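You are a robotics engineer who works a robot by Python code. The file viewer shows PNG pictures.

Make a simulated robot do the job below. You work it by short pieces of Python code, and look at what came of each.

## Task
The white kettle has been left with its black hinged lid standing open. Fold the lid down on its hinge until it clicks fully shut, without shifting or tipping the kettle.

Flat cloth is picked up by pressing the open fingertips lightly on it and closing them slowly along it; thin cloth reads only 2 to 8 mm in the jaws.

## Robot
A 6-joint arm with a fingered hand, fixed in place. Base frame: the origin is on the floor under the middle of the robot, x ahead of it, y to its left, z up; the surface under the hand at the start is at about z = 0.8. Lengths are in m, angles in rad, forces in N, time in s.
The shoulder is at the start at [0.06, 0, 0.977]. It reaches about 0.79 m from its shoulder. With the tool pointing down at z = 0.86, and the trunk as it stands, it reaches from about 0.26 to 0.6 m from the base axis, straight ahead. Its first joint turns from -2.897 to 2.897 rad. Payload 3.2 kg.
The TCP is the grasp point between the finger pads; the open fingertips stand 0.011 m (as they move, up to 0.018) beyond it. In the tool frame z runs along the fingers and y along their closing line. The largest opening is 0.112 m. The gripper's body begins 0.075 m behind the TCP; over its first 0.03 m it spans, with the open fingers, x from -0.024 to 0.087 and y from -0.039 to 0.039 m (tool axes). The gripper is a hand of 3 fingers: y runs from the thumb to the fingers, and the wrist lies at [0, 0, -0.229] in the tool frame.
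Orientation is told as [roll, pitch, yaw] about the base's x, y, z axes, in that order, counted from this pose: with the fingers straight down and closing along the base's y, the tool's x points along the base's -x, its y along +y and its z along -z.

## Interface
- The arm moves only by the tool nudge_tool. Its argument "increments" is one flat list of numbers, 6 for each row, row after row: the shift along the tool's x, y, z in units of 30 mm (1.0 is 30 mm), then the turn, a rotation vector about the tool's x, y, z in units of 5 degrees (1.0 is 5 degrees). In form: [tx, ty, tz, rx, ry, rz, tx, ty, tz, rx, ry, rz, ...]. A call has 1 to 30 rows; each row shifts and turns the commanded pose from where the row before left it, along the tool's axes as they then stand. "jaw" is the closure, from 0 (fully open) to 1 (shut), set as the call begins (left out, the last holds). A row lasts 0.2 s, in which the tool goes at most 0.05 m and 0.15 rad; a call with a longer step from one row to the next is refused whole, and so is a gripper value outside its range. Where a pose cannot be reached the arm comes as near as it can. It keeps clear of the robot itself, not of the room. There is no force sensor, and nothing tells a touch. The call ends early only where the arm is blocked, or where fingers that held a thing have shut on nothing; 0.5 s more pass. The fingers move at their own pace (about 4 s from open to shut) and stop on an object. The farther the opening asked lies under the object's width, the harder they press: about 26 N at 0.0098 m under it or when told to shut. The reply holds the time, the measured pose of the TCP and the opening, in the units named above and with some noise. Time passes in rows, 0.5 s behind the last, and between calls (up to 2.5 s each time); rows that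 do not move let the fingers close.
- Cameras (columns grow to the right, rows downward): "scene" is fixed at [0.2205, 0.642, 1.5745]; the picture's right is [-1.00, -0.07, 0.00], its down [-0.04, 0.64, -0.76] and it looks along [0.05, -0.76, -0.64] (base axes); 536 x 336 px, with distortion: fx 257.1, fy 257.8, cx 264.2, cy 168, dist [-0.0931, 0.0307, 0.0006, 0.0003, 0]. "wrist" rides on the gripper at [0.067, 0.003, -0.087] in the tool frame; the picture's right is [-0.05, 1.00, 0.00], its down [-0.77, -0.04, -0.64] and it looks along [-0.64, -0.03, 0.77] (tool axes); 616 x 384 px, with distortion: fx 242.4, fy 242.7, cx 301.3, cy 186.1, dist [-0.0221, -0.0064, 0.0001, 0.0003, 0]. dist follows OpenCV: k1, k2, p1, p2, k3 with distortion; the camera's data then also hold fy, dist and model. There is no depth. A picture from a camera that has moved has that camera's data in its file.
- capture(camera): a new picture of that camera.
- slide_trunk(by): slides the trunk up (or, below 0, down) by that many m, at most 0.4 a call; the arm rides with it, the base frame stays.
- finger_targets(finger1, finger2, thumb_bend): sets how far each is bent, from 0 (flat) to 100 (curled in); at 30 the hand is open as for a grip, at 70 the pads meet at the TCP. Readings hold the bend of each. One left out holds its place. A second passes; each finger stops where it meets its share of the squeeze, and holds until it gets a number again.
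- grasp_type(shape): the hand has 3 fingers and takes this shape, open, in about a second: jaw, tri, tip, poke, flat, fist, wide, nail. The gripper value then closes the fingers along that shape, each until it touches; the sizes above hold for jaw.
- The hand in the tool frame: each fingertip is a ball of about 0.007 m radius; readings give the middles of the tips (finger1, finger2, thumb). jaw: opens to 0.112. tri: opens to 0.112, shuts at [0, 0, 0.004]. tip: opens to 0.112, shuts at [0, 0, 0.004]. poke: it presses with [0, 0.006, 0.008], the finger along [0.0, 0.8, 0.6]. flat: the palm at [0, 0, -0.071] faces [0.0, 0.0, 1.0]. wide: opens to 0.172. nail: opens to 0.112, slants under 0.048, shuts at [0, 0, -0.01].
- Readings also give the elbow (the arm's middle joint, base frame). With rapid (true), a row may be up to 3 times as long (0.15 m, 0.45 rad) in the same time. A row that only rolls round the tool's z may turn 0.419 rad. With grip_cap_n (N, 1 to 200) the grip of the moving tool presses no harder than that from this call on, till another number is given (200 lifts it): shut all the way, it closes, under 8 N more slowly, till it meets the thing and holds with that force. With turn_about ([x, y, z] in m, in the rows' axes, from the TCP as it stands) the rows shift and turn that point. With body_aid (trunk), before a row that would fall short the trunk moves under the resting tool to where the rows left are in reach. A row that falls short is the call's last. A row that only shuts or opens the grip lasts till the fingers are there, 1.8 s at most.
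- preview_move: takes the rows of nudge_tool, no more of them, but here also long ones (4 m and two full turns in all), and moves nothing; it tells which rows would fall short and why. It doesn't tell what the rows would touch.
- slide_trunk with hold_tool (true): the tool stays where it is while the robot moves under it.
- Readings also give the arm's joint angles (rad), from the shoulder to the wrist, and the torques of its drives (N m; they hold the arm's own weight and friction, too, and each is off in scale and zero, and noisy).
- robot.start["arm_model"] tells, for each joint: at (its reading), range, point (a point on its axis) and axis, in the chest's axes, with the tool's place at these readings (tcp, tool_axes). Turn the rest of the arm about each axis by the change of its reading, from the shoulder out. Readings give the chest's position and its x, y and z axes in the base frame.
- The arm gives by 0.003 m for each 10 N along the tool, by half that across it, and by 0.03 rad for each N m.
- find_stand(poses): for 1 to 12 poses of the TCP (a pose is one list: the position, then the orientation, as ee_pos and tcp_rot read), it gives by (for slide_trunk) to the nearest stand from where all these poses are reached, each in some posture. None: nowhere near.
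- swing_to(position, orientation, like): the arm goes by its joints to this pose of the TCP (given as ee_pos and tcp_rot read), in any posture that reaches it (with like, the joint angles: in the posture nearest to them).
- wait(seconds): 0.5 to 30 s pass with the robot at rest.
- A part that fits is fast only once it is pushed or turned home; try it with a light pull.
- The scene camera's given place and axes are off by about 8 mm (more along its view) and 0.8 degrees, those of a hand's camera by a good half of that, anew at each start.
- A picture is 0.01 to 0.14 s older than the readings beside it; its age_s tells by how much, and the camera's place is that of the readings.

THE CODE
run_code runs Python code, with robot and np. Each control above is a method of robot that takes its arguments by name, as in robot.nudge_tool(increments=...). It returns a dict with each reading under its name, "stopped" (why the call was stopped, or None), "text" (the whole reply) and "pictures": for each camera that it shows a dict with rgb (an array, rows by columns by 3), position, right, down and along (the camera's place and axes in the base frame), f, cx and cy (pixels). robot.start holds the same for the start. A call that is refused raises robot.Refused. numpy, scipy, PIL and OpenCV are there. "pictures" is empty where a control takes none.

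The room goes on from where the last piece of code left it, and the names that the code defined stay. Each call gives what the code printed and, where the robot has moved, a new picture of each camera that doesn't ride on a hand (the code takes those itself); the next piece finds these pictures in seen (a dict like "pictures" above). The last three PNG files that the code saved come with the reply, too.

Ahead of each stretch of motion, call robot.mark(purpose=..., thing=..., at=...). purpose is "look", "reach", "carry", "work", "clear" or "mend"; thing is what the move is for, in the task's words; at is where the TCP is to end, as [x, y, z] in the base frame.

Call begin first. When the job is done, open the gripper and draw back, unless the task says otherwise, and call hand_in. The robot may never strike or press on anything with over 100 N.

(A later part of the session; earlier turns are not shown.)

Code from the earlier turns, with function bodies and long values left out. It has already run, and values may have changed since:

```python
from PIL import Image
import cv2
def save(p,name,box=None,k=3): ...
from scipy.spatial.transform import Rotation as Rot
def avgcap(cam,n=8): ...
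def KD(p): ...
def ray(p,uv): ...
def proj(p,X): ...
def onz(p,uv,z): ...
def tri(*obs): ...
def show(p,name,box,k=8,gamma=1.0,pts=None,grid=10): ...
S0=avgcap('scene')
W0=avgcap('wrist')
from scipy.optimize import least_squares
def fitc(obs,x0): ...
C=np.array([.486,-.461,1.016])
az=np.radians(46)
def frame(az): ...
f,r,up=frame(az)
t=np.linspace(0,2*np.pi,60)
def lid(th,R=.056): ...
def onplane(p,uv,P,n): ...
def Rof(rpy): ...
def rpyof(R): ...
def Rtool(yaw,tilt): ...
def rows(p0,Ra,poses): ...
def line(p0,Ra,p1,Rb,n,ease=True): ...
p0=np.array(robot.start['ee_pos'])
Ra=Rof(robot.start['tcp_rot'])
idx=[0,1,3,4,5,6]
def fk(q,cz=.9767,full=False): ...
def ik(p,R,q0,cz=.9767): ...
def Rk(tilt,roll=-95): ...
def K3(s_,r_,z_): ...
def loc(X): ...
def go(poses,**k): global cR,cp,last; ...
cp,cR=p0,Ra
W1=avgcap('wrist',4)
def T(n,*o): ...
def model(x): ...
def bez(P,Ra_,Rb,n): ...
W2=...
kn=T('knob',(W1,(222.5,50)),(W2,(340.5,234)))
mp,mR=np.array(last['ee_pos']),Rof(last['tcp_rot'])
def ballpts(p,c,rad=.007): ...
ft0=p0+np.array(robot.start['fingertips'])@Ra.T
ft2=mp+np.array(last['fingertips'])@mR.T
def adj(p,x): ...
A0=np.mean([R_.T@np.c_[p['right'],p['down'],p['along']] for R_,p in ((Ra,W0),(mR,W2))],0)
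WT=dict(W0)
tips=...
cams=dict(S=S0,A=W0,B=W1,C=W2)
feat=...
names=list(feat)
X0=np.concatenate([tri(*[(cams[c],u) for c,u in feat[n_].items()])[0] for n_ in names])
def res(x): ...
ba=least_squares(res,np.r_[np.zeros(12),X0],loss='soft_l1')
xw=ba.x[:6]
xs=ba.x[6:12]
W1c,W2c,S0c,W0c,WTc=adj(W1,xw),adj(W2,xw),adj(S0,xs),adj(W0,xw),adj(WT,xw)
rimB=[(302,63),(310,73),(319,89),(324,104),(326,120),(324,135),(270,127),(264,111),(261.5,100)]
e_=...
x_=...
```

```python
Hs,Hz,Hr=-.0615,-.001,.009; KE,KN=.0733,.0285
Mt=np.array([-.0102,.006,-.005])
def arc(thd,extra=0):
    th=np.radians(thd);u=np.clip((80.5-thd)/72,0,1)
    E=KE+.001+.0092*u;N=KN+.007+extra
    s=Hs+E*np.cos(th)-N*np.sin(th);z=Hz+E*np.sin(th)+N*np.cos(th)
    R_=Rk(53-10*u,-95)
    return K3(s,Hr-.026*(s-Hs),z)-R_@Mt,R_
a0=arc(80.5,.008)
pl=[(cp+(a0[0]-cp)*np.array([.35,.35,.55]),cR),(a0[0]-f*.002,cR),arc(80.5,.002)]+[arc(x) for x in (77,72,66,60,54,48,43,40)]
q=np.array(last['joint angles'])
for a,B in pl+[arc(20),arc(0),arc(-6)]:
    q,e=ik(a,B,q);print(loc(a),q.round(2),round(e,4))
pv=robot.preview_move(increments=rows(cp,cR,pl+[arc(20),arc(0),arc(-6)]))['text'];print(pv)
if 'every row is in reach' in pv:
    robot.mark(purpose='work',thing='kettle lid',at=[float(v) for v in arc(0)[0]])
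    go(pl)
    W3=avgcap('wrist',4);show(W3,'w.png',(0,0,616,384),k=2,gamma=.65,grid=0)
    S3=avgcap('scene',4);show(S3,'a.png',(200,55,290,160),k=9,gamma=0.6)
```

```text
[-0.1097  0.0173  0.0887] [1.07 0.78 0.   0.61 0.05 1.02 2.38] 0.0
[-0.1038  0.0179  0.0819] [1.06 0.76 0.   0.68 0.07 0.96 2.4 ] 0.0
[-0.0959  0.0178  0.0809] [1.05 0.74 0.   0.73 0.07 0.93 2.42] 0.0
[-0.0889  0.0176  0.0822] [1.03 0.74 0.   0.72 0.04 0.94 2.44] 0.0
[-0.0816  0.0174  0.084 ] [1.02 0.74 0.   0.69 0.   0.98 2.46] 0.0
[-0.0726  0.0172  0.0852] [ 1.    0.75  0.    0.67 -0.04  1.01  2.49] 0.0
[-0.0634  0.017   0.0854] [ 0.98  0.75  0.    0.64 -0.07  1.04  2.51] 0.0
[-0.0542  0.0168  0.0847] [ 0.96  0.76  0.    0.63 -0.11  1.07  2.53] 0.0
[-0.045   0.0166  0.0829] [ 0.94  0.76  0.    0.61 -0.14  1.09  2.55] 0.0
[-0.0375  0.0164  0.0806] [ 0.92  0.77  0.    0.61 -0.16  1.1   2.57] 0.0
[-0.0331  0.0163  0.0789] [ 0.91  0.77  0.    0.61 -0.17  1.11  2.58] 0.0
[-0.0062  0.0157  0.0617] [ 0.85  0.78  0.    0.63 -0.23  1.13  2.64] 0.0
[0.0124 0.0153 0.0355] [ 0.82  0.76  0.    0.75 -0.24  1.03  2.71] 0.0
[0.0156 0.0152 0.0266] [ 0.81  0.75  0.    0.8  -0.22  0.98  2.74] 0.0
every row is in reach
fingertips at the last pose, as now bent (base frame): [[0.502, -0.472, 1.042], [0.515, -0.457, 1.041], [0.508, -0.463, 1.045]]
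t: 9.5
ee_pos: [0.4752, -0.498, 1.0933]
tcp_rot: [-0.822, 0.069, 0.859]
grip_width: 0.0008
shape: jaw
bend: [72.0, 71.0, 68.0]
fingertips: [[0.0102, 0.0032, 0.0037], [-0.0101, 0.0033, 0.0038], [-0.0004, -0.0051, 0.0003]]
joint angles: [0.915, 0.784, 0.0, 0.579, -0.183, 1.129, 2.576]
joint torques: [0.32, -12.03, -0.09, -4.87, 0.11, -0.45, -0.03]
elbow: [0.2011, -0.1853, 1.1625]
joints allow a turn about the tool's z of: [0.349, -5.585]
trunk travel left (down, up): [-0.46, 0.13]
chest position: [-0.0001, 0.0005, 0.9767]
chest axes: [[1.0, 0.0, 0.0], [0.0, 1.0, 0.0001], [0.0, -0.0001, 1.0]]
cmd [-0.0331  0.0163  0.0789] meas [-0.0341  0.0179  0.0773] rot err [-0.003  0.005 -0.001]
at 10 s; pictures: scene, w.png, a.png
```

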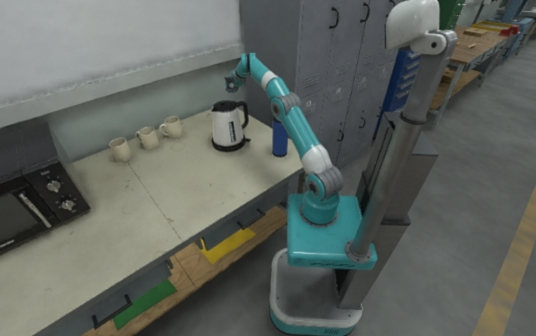

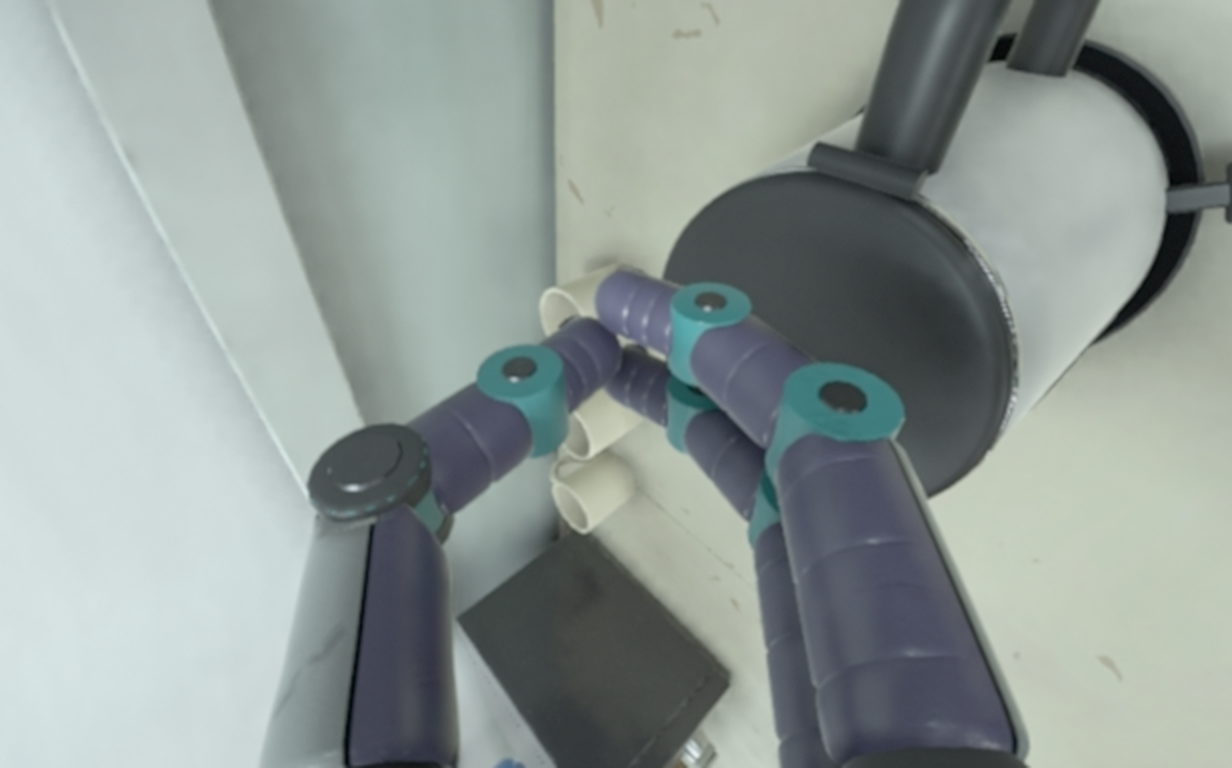

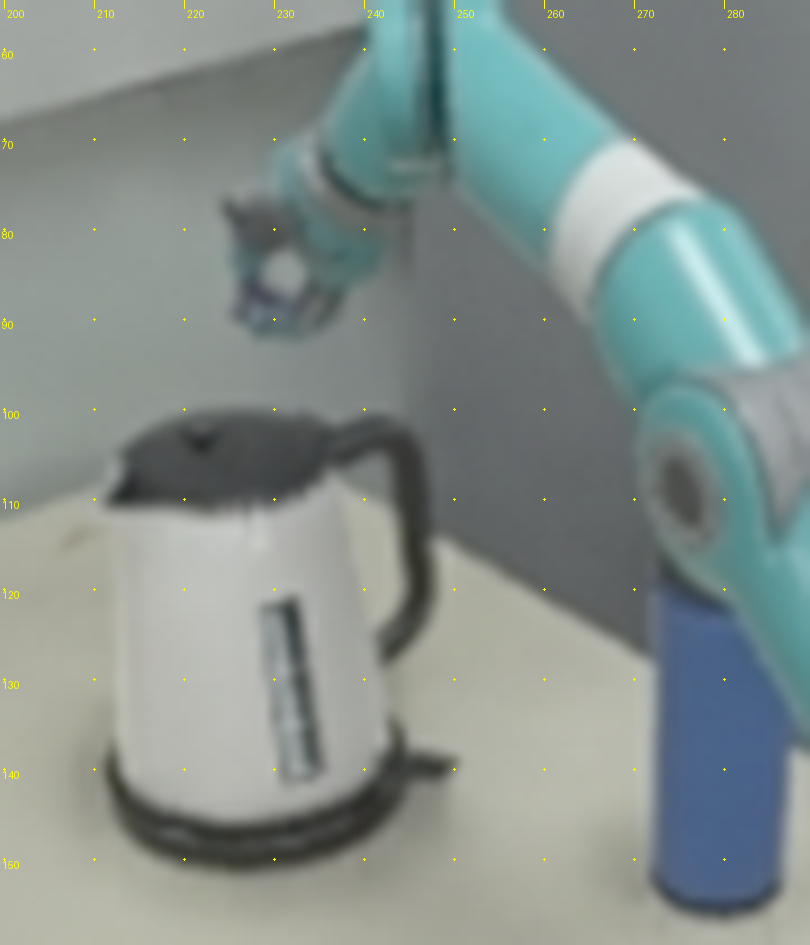

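```python
W3c=adj(W3,xw);S3=avgcap('scene',8);S3c=adj(S3,xs)
h1=T('hinge far',(W1c,(279,49.5)),(W3c,(408,77)));h2=T('hinge near',(W1c,(298,55)),(W3c,(459,92)))
T('hlow',(W1c,(373.5,24)),(W3c,(521,30)),(W2c,(506,125)))
def lidpts(thd,Rr=.058,n0=0.001):
    th=np.radians(thd);f2,r2,_=frame(az+.026);H=K3(Hs,Hr,Hz);e=f2*np.cos(th)+up*np.sin(th);n=-f2*np.sin(th)+up*np.cos(th)
    E=np.minimum(.064+Rr*np.cos(t),.1)
    return H+np.outer(E,e)+np.outer(Rr*np.sin(t),r2)+n*n0, H+e*KE+n*.023+.0105*(np.outer(np.cos(t[::4]),e)+np.outer(np.sin(t[::4]),r2))
pts=[(lidpts(0)[0],'red'),(lidpts(0)[1],'red'),(lidpts(5)[0],'cyan'),(lidpts(5)[1],'cyan')]
show(W3c,'b.png',(320,55,530,270),k=5,gamma=.6,pts=pts)
show(S3c,'a.png',(203,90,253,125),k=20,gamma=.6,pts=pts)
show(S0c,'c.png',(203,75,253,125),k=20,gamma=.6,pts=[(lidpts(0)[0],'red'),(lidpts(80.5)[0],'cyan'),(lidpts(80.5)[1],'cyan')])
```

```text
hinge far [ 0.4588 -0.521   1.0171] [-0.0621  0.0221  0.0011] [0.0001, 0.0001]
hinge near [ 0.4418 -0.5024  1.0131] [-0.0605 -0.003  -0.0029] [0.0001, 0.0001]
hlow [ 0.4369 -0.5239  0.8576] [-0.0794  0.0084 -0.1584] [0.0002, 0.0008, 0.0006]
at 10 s; pictures: b.png, a.png, c.png
```

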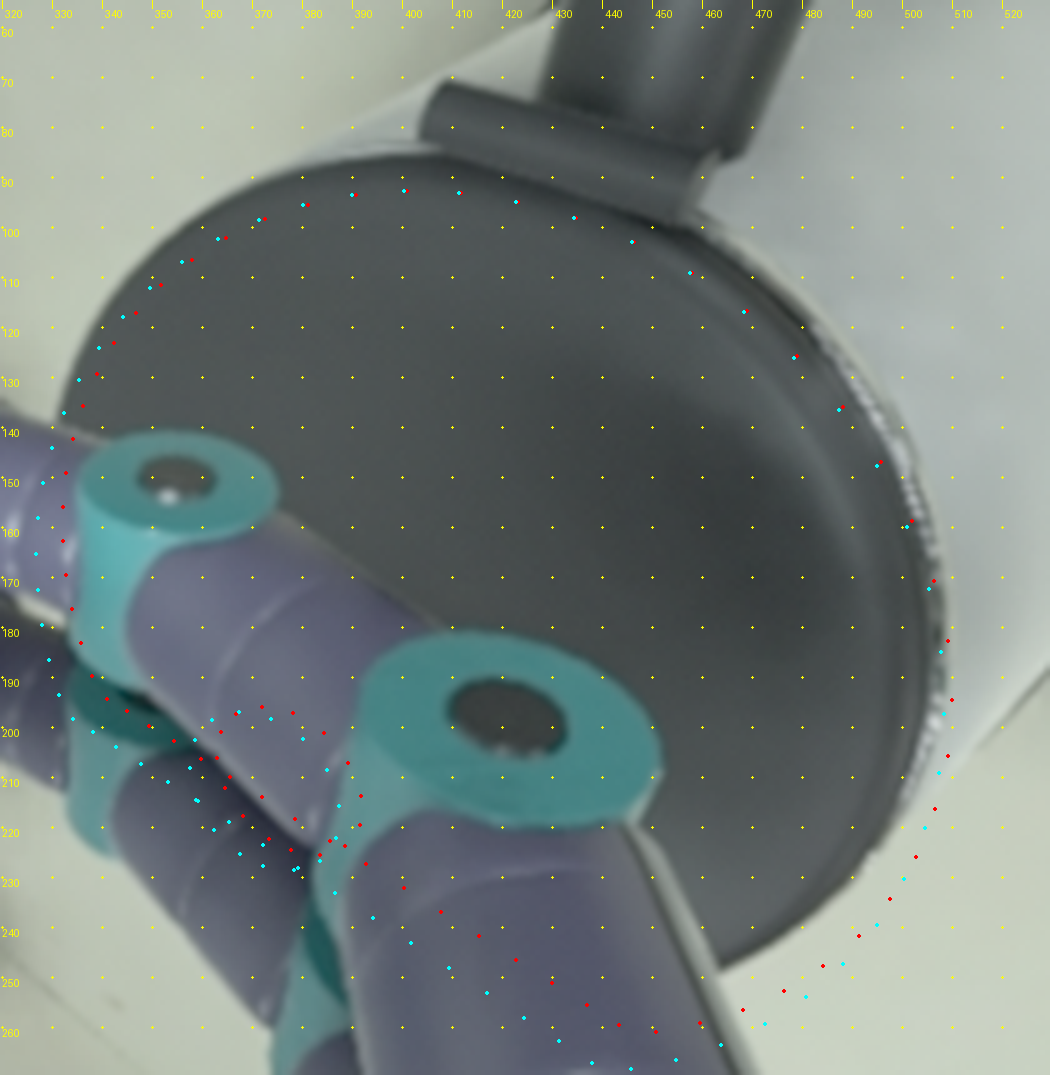

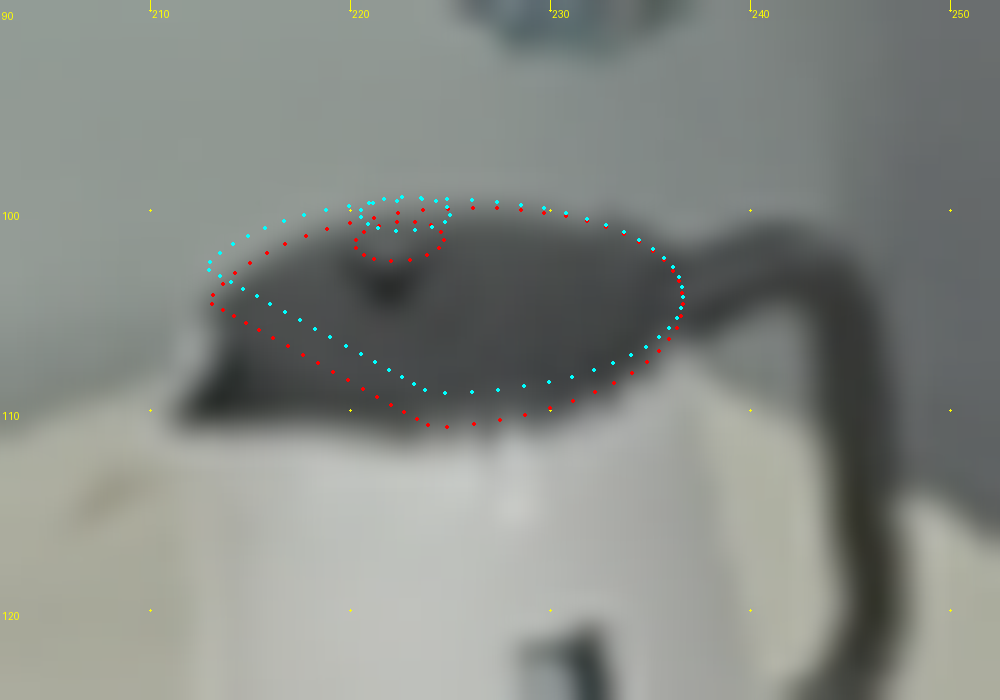

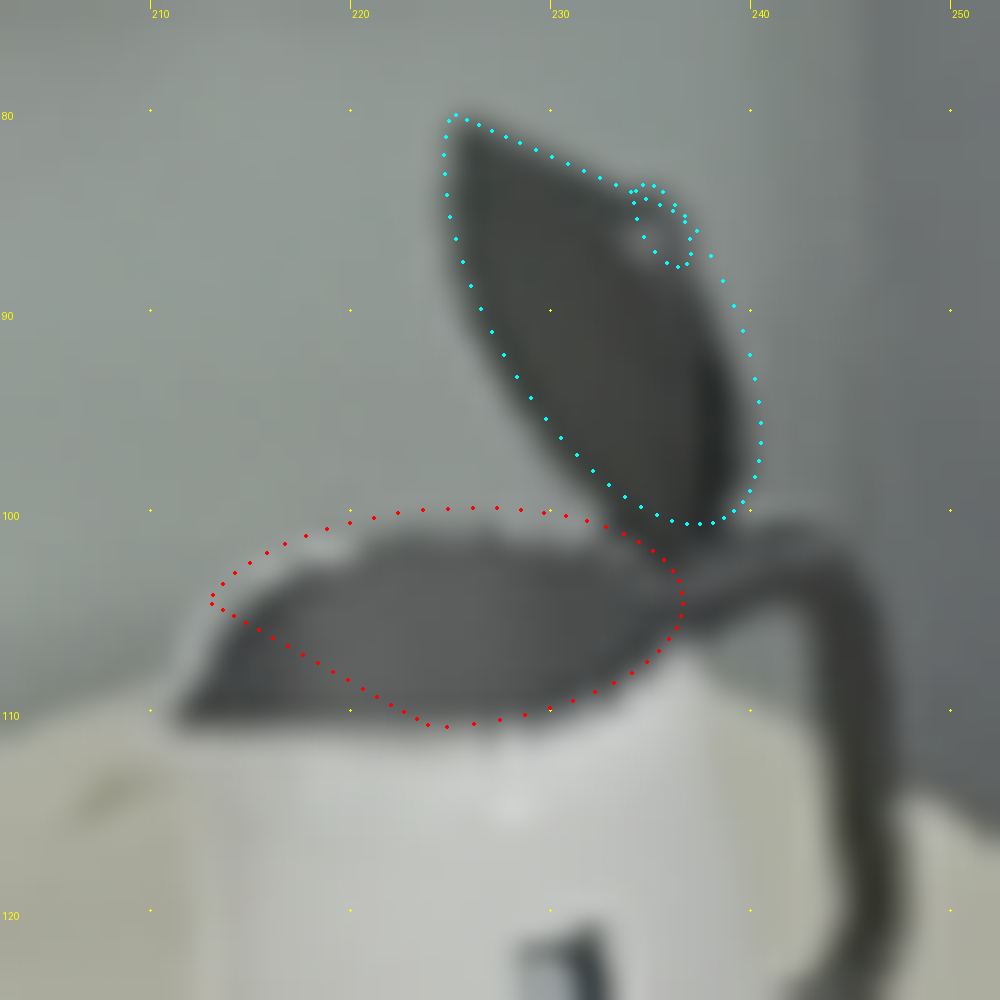

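```python
Mt=np.array([-.0102,.009,-.004])
pl=[arc(x,e_) for x,e_ in ((36,0),(29,0),(21,0),(14,0))]
pe,Re=arc(0)
pl+=[(pe+up*.011-f*.003,Re),(pe+up*.006,Re),(pe+up*.002,Re),(pe-up*.001,Re)]
for a,B in pl:print(loc(a))
robot.mark(purpose='work',thing='kettle lid',at=[float(v) for v in pe-up*.007])
go(pl)
W4=adj(avgcap('wrist',4),xw);show(W4,'w.png',(0,0,616,384),k=2,gamma=.65,grid=0,pts=[(lidpts(0)[0],'red'),(lidpts(0)[1],'red')])
S4=avgcap('scene',4);show(S4,'a.png',(200,55,290,160),k=9,gamma=0.6)
```

```text
[-0.027   0.0175  0.0792]
[-0.0173  0.0173  0.0735]
[-0.0071  0.0172  0.0656]
[0.0009 0.017  0.0574]
[0.0096 0.0168 0.0493]
[0.0126 0.0168 0.0443]
[0.0126 0.0168 0.0403]
[0.0126 0.0168 0.0373]
t: 11.6
ee_pos: [0.506, -0.4661, 1.0538]
tcp_rot: [-0.75, 0.063, 0.864]
grip_width: 0.0
shape: jaw
bend: [73.0, 73.0, 73.0]
fingertips: [[0.0099, -0.0003, 0.0023], [-0.0097, 0.0004, 0.0027], [-0.0002, -0.0022, -0.0013]]
joint angles: [0.819, 0.78, 0.0, 0.698, -0.25, 1.066, 2.707]
joint torques: [-0.12, -11.77, -0.12, -5.5, -0.02, -0.3, -0.01]
elbow: [0.2179, -0.1673, 1.1658]
joints allow a turn about the tool's z of: [0.175, -5.585]
trunk travel left (down, up): [-0.46, 0.13]
chest position: [-0.0001, 0.0005, 0.9767]
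chest axes: [[1.0, 0.0, 0.0], [0.0, 1.0, 0.0001], [0.0, -0.0001, 1.0]]
cmd [0.0126 0.0168 0.0373] meas [0.0102 0.0179 0.0378] rot err [ 0.001  0.004 -0.   ]
at 12 s; pictures: scene, w.png, a.png
```

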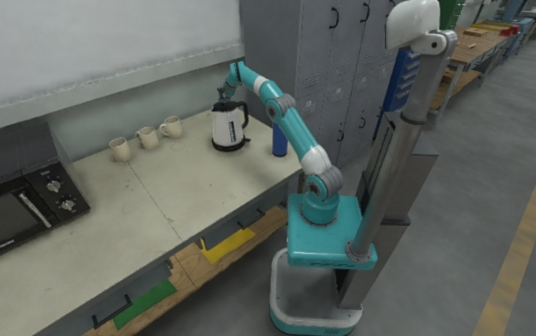

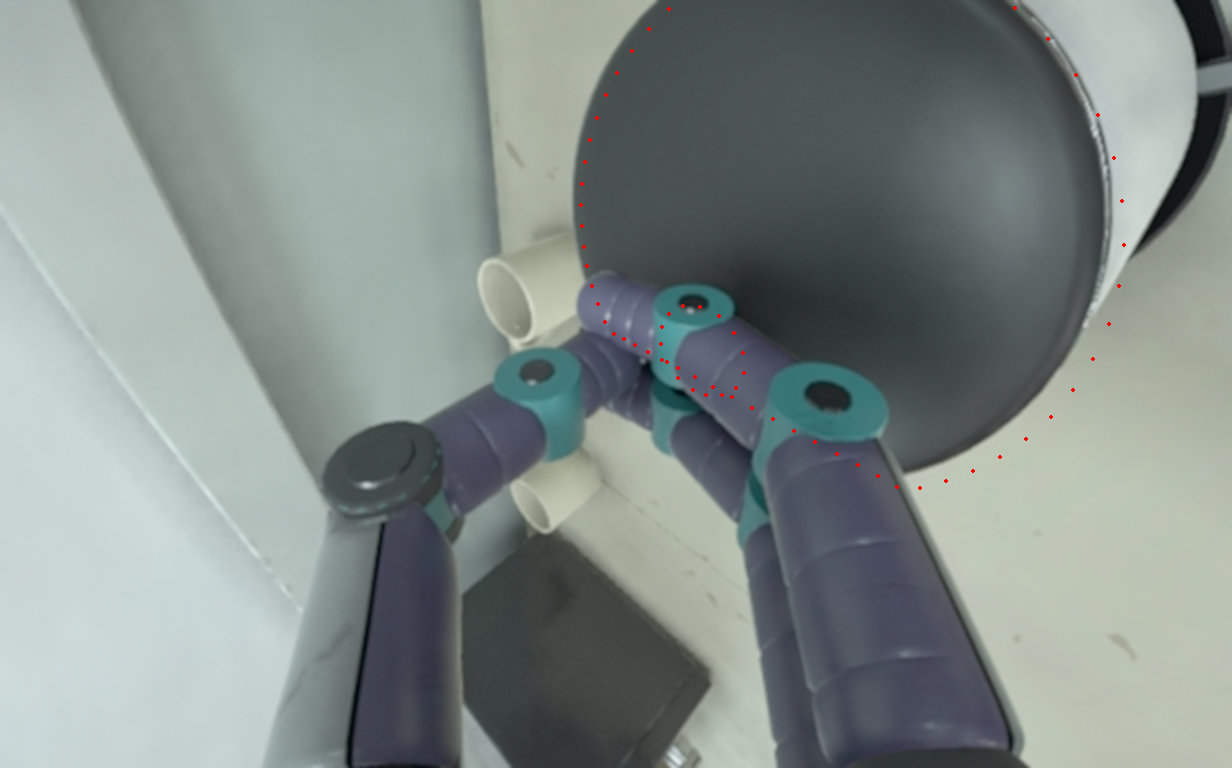

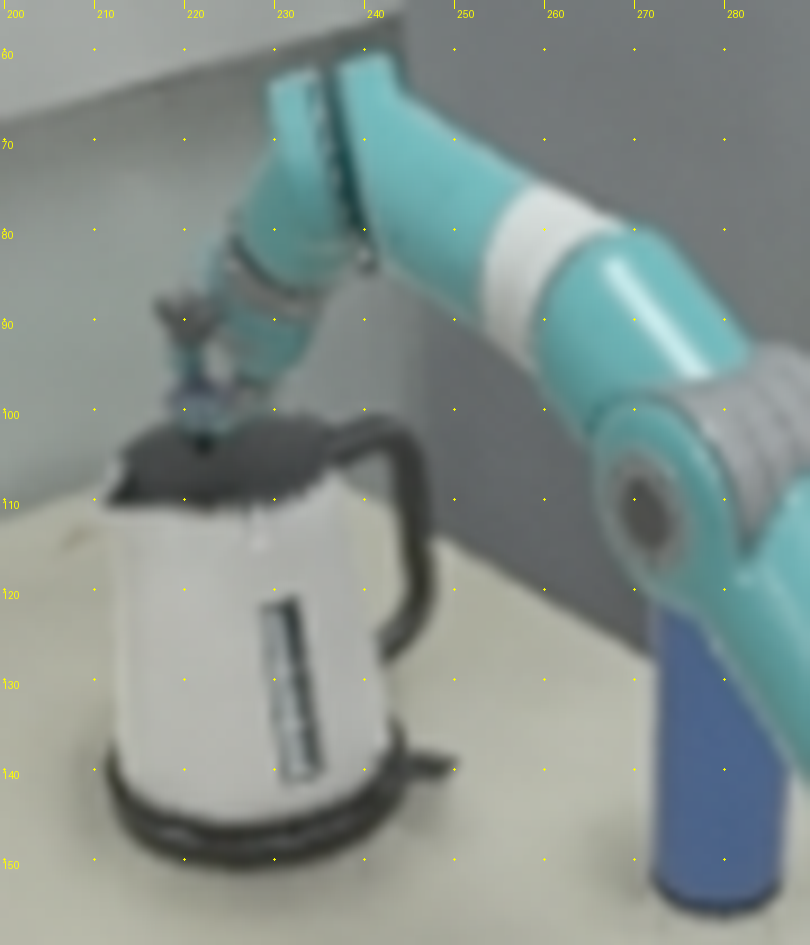

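```python
tau0=np.array(last['joint torques']);tau0[1]=-12.0
def force(rd):
    q=np.array(rd['joint angles']);J=np.array([(fk(q+1e-5*np.eye(7)[i])[0]-fk(q)[0])/1e-5 for i in idx])
    F_=np.linalg.lstsq(J,(np.array(rd['joint torques'])-tau0)[idx],rcond=None)[0];return np.round(F_@np.c_[f,r,up],1)
for dz in (.004,.003,.003):
    go([(cp-up*dz,cR)]);Fm=force(last);print('F',Fm,'\n')
    if -Fm[2]>8 or np.hypot(*Fm[:2])>5 or last['stopped']:break
W5=adj(avgcap('wrist',4),xw);show(W5,'w.png',(0,0,616,384),k=2,gamma=.65,grid=0,pts=[(lidpts(0)[0],'red'),(lidpts(0)[1],'red')])
S5=avgcap('scene',4);show(S5,'a.png',(200,55,290,160),k=9,gamma=0.6)
```

```text
t: 12.0
ee_pos: [0.5049, -0.466, 1.0526]
tcp_rot: [-0.752, 0.062, 0.862]
grip_width: 0.0
shape: jaw
bend: [72.0, 74.0, 73.0]
fingertips: [[0.01, 0.0006, 0.0039], [-0.0095, -0.0006, 0.0035], [0.0002, -0.0034, -0.0007]]
joint angles: [0.819, 0.771, 0.0, 0.723, -0.241, 1.045, 2.712]
joint torques: [-0.21, -9.69, -0.05, -3.59, 0.02, 0.14, -0.02]
elbow: [0.2188, -0.1693, 1.1647]
joints allow a turn about the tool's z of: [0.175, -5.585]
trunk travel left (down, up): [-0.46, 0.13]
chest position: [-0.0005, 0.0008, 0.9768]
chest axes: [[1.0, 0.0, 0.0005], [0.0, 1.0, -0.0003], [-0.0005, 0.0003, 1.0]]
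cmd [0.0126 0.0168 0.0333] meas [0.0095 0.0171 0.0366] rot err [0.003 0.005 0.002]
F [ 0.2 -1.1 -3.8] 

t: 12.7
ee_pos: [0.5055, -0.4649, 1.05]
tcp_rot: [-0.752, 0.061, 0.865]
grip_width: 0.0012
shape: jaw
bend: [72.0, 75.0, 68.0]
fingertips: [[0.0099, 0.0018, 0.0041], [-0.0093, -0.0032, 0.0019], [0.0001, -0.0053, -0.0011]]
joint angles: [0.819, 0.768, 0.0, 0.738, -0.236, 1.033, 2.714]
joint torques: [-0.32, -7.14, -0.06, -2.4, -0.02, 0.4, -0.03]
elbow: [0.2194, -0.1698, 1.1633]
joints allow a turn about the tool's z of: [0.175, -5.585]
trunk travel left (down, up): [-0.46, 0.13]
chest position: [-0.0009, 0.0004, 0.9778]
chest axes: [[1.0, -0.0001, 0.0008], [0.0001, 1.0, -0.0006], [-0.0008, 0.0006, 1.0]]
cmd [0.0126 0.0168 0.0303] meas [0.0107 0.0167 0.034 ] rot err [0.003 0.002 0.   ]
F [ 0.2  1.1 -7.5] 

t: 13.4
ee_pos: [0.504, -0.4644, 1.0497]
tcp_rot: [-0.752, 0.061, 0.865]
grip_width: 0.0022
shape: jaw
bend: [73.0, 75.0, 66.0]
fingertips: [[0.0099, 0.0008, 0.003], [-0.0102, -0.0041, 0.0025], [0.0, -0.0055, -0.0013]]
joint angles: [0.819, 0.763, 0.0, 0.754, -0.23, 1.019, 2.717]
joint torques: [-0.39, -4.97, 0.0, -1.35, -0.09, 0.67, -0.05]
elbow: [0.2152, -0.1669, 1.1663]
joints allow a turn about the tool's z of: [0.175, -5.585]
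trunk travel left (down, up): [-0.46, 0.13]
chest position: [-0.0012, 0.0007, 0.9777]
chest axes: [[1.0, 0.0, 0.0012], [0.0, 1.0, -0.0009], [-0.0012, 0.0009, 1.0]]
cmd [0.0126 0.0168 0.0273] meas [0.0101 0.0153 0.0337] rot err [0.003 0.002 0.   ]
F [  0.3   2.7 -10.6]
at 13 s; pictures: scene, w.png, a.png
```

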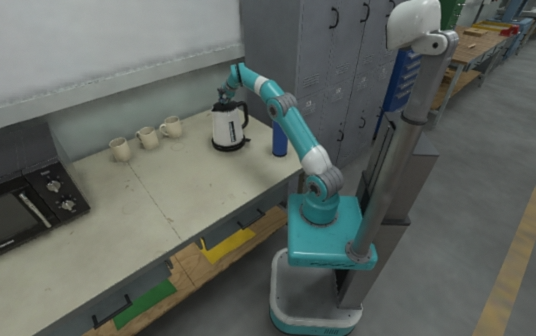

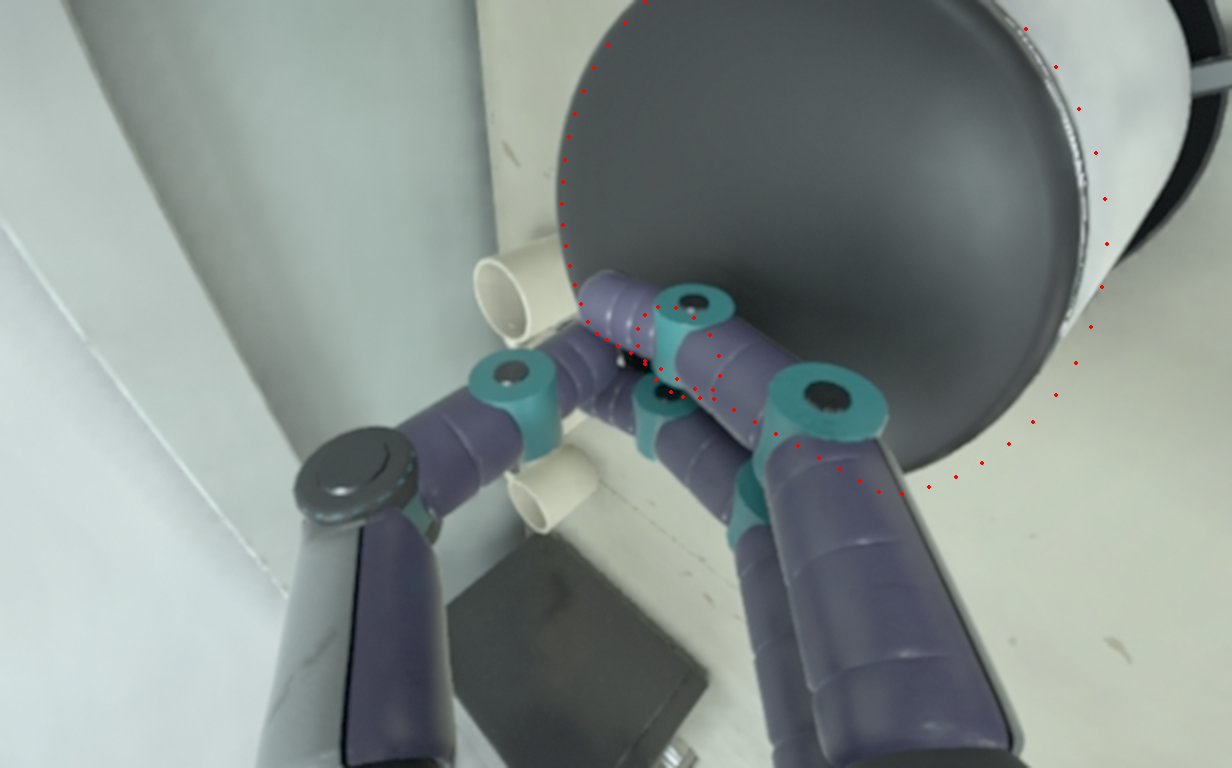

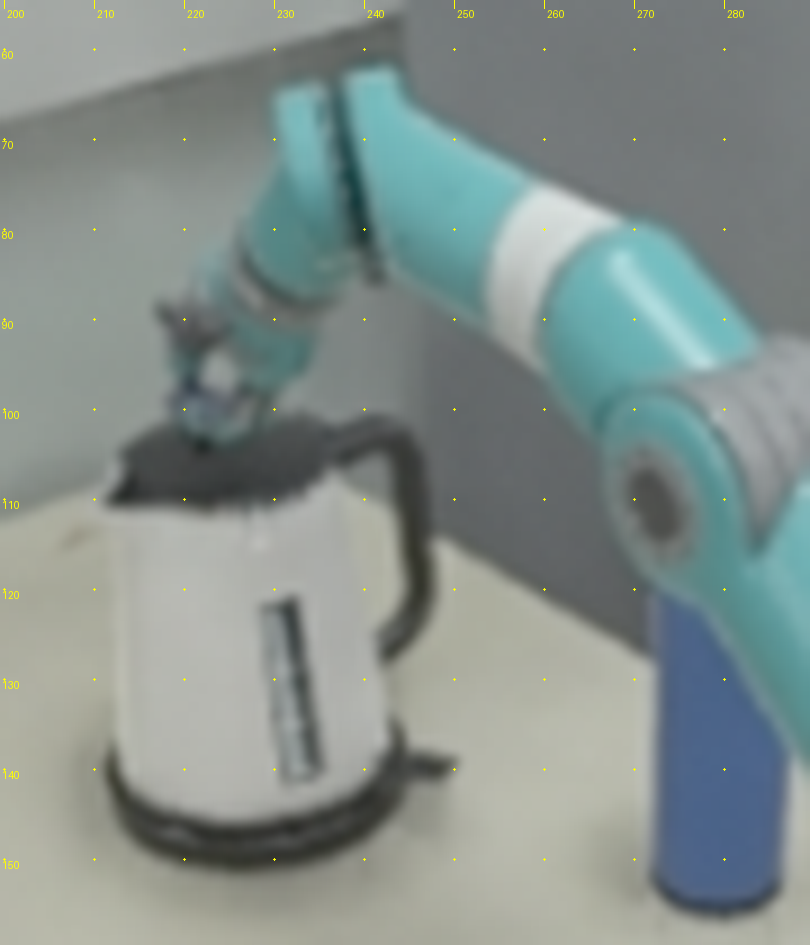

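```python
show(W4,'a.png',(470,0,590,240),k=5,gamma=.7,grid=20);show(W5,'b.png',(460,0,580,240),k=5,gamma=.7,grid=20)
a,b=Image.open('a.png'),Image.open('b.png');im=Image.new('RGB',(a.width*2,a.height));im.paste(a,(0,0));im.paste(b,(a.width,0));im.save('ab.png')
import os;os.remove('a.png');os.remove('b.png')
S5=avgcap('scene',8)
ims=[]
for p in (S0,S3,S5):
    show(p,'t.png',(205,92,255,155),k=10,gamma=.7);ims.append(Image.open('t.png').copy())
os.remove('t.png')
im=Image.new('RGB',(1500,630));[im.paste(x,(500*i,0)) for i,x in enumerate(ims)];im.save('s3.png')
```

```text
at 13 s; pictures: ab.png, s3.png
```

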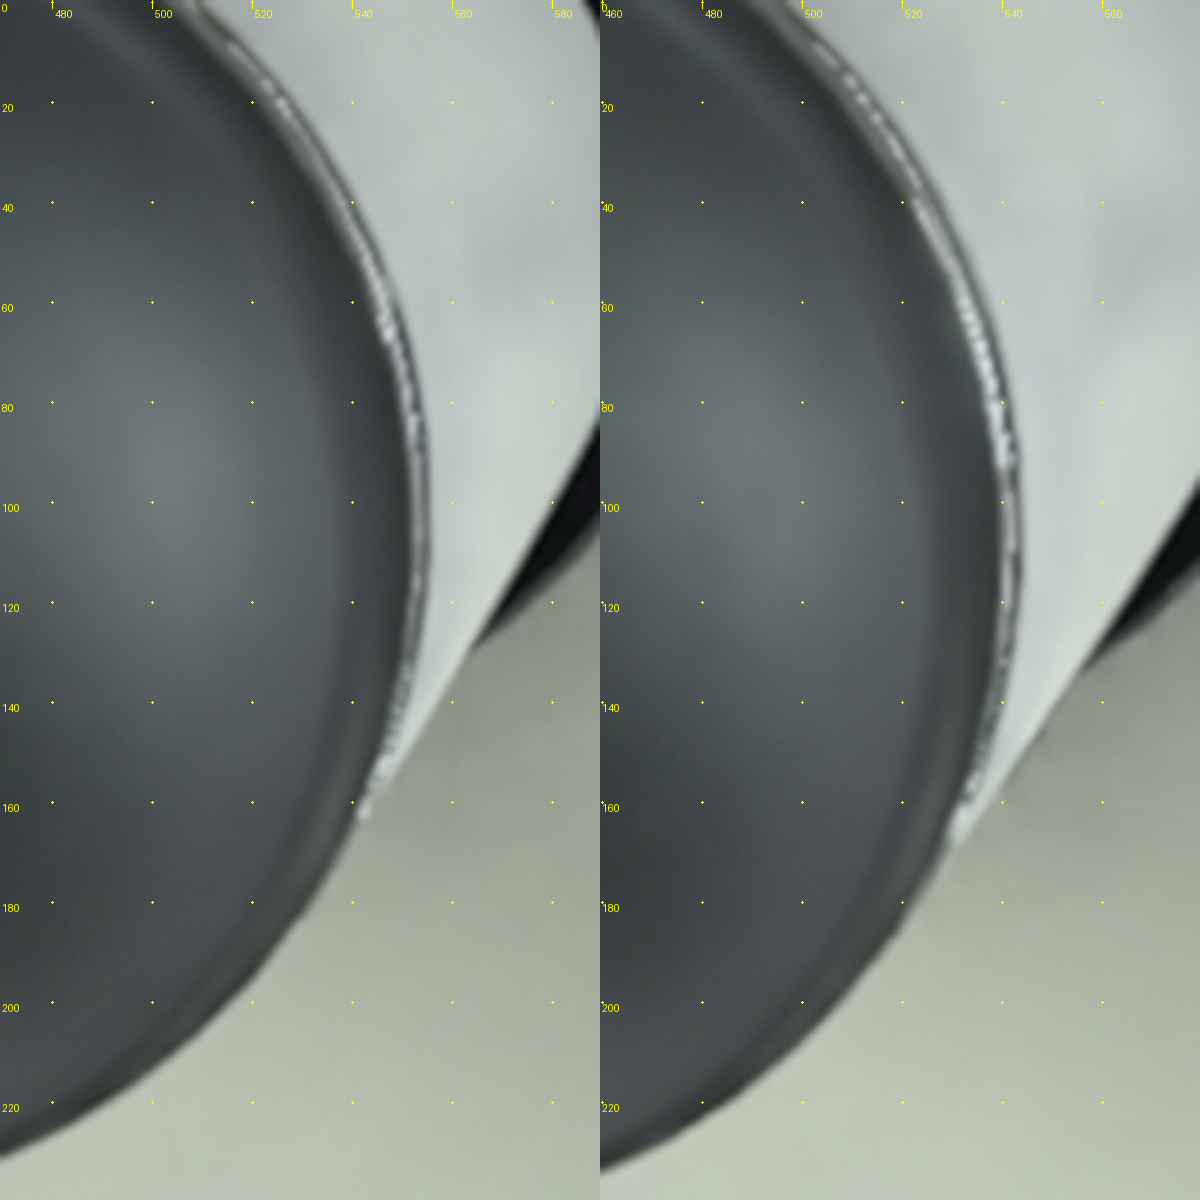

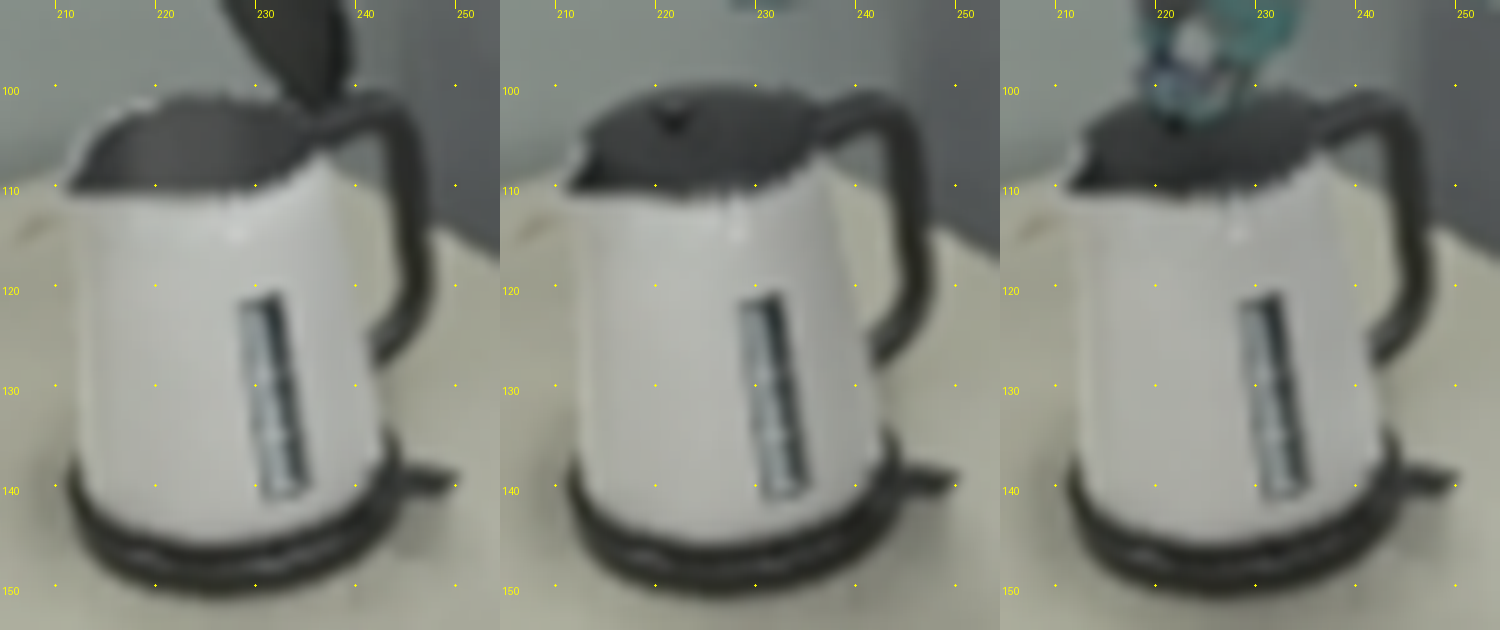

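```python
endp=K3(-.015,-.135,.095);Rend=Rk(50)
lift=[(cp+up*.008,cR),(cp+up*.02,cR),(cp+up*.03-r*.004,cR)]
back=bez([lift[-1][0],K3(.008,-.02,.092),endp],cR,Rend,7)
pv=robot.preview_move(increments=rows(cp,cR,lift+back))['text'];print(pv)
if 'every row is in reach' in pv:
    robot.mark(purpose='clear',thing='kettle lid',at=[float(v) for v in endp])
    go(lift);go(back,jaw=0.0)
    W6=adj(robot.capture(camera='wrist')['pictures']['wrist'],xw);show(W6,'w.png',(0,0,616,384),k=2,gamma=.7,grid=0)
```

```text
every row is in reach
fingertips at the last pose, as now bent (base frame): [[0.373, -0.389, 1.11], [0.388, -0.375, 1.112], [0.381, -0.382, 1.117]]
t: 14.6
ee_pos: [0.5025, -0.4629, 1.073]
tcp_rot: [-0.751, 0.064, 0.864]
grip_width: 0.0024
shape: jaw
bend: [72.0, 71.0, 65.0]
fingertips: [[0.0099, 0.0022, 0.0035], [-0.0103, 0.0041, 0.0057], [0.0, -0.0114, 0.0019]]
joint angles: [0.819, 0.791, 0.0, 0.602, -0.284, 1.171, 2.677]
joint torques: [-0.35, -12.01, -0.04, -5.06, 0.05, -0.42, 0.05]
elbow: [0.2211, -0.17, 1.1623]
joints allow a turn about the tool's z of: [0.349, -5.585]
trunk travel left (down, up): [-0.46, 0.13]
chest position: [0.0002, 0.0005, 0.9768]
chest axes: [[1.0, 0.0, 0.0], [0.0, 1.0, 0.0001], [0.0, -0.0001, 1.0]]
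cmd [0.0126 0.0128 0.0573] meas [0.0101 0.0132 0.057 ] rot err [ 0.002  0.005 -0.001]
t: 16.6
ee_pos: [0.379, -0.3786, 1.1105]
tcp_rot: [-0.867, 0.07, 0.857]
grip_width: 0.1125
shape: jaw
bend: [30.0, 30.0, 27.0]
fingertips: [[0.0093, 0.0627, 0.0046], [-0.0105, 0.064, 0.0043], [0.0, -0.0641, 0.0041]]
joint angles: [0.927, 0.084, 0.0, 1.655, 0.061, 0.637, 2.595]
joint torques: [-0.18, -5.61, -0.14, -5.65, -0.03, -0.35, 0.05]
elbow: [0.0932, -0.0484, 1.2701]
joints allow a turn about the tool's z of: [0.349, -5.585]
trunk travel left (down, up): [-0.46, 0.13]
chest position: [0.0001, 0.0006, 0.9768]
chest axes: [[1.0, 0.0, 0.0001], [0.0, 1.0, -0.0001], [-0.0001, 0.0001, 1.0]]
cmd [-0.015 -0.135  0.095] meas [-0.0151 -0.1342  0.0945] rot err [-0.004  0.004 -0.001]
at 17 s; pictures: scene, w.png
```

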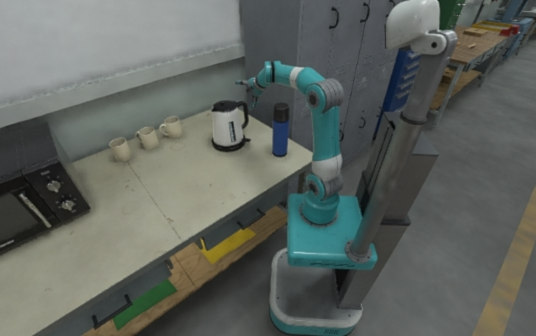

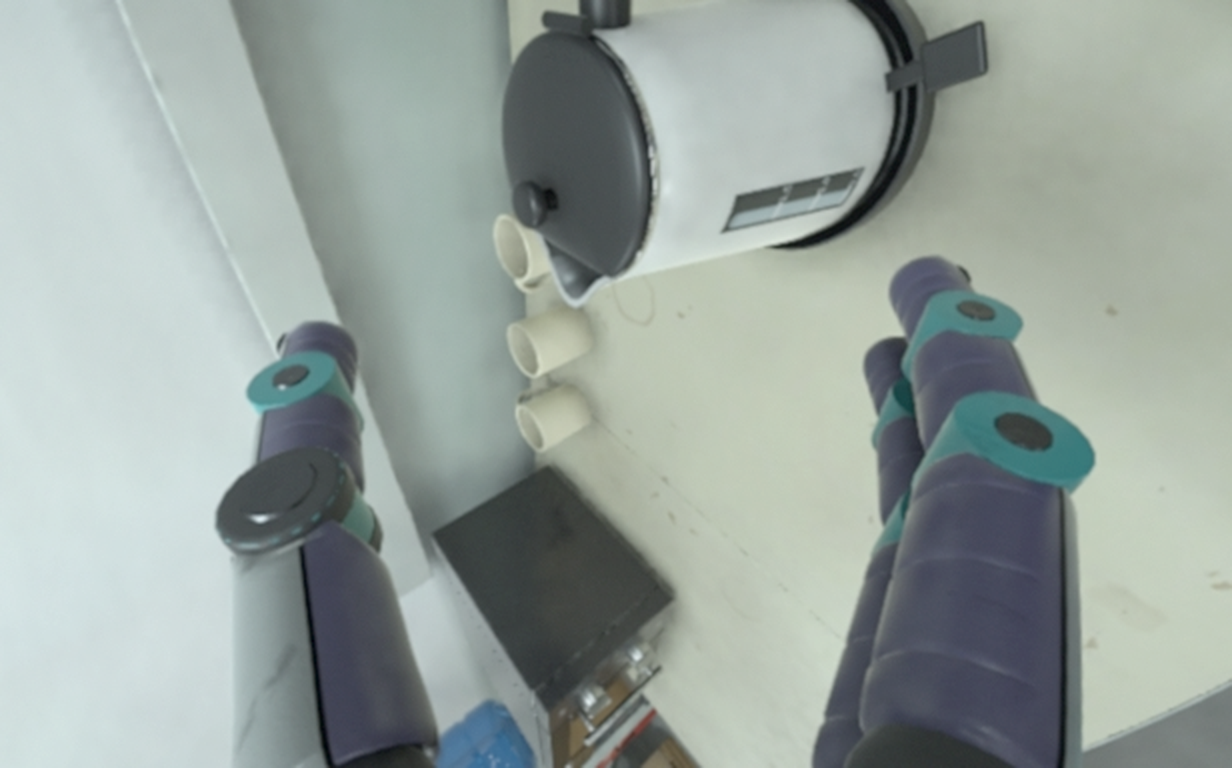

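```python
W6=adj(avgcap('wrist',6),xw);S6=avgcap('scene',8)
show(W6,'a.png',(240,0,350,160),k=7,gamma=.7,grid=0);Image.open('a.png').rotate(-90,expand=True).save('a.png')
ims=[]
for p in (S0,S6):
    show(p,'t.png',(200,75,295,162),k=7,gamma=.7);ims.append(Image.open('t.png').copy())
os.remove('t.png');im=Image.new('RGB',(ims[0].width*2,ims[0].height));[im.paste(x,(x.width*i,0)) for i,x in enumerate(ims)];im.save('b.png')
g=lambda p:np.asarray(p['rgb'],np.float32).mean(2)[113:156,206:254].copy()
print('kettle shift px',cv2.findTransformECC(g(S0),g(S6),np.eye(2,3,dtype=np.float32),cv2.MOTION_TRANSLATION))
```

```text
kettle shift px (0.9888612110308658, array([[ 1.        ,  0.        , -0.02394259],
       [ 0.        ,  1.        ,  0.04194286]], dtype=float32))
at 17 s; pictures: a.png, b.png
```

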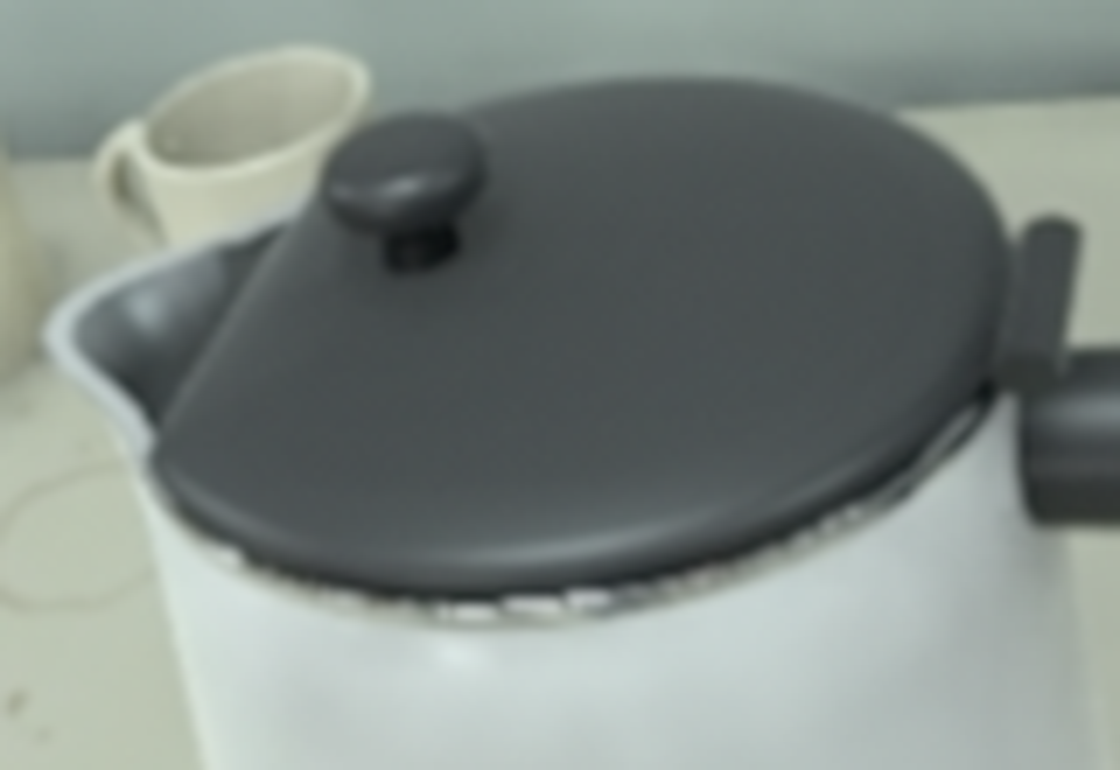

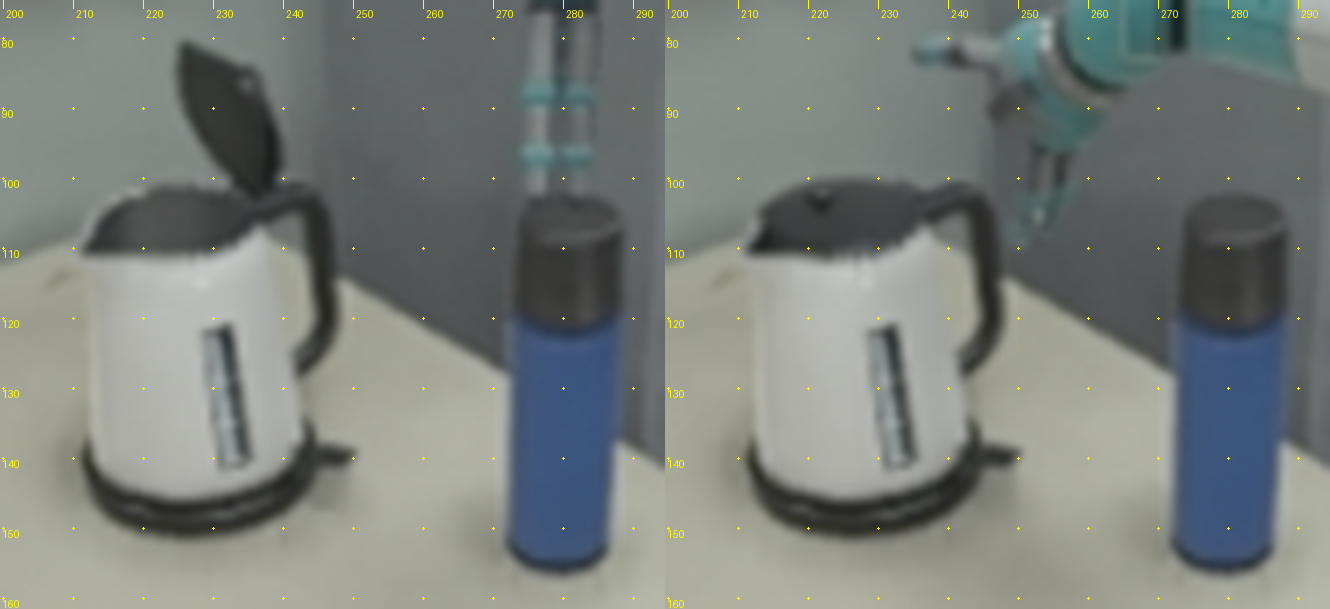

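Request:
hand_in()

```text
Handed in.
```

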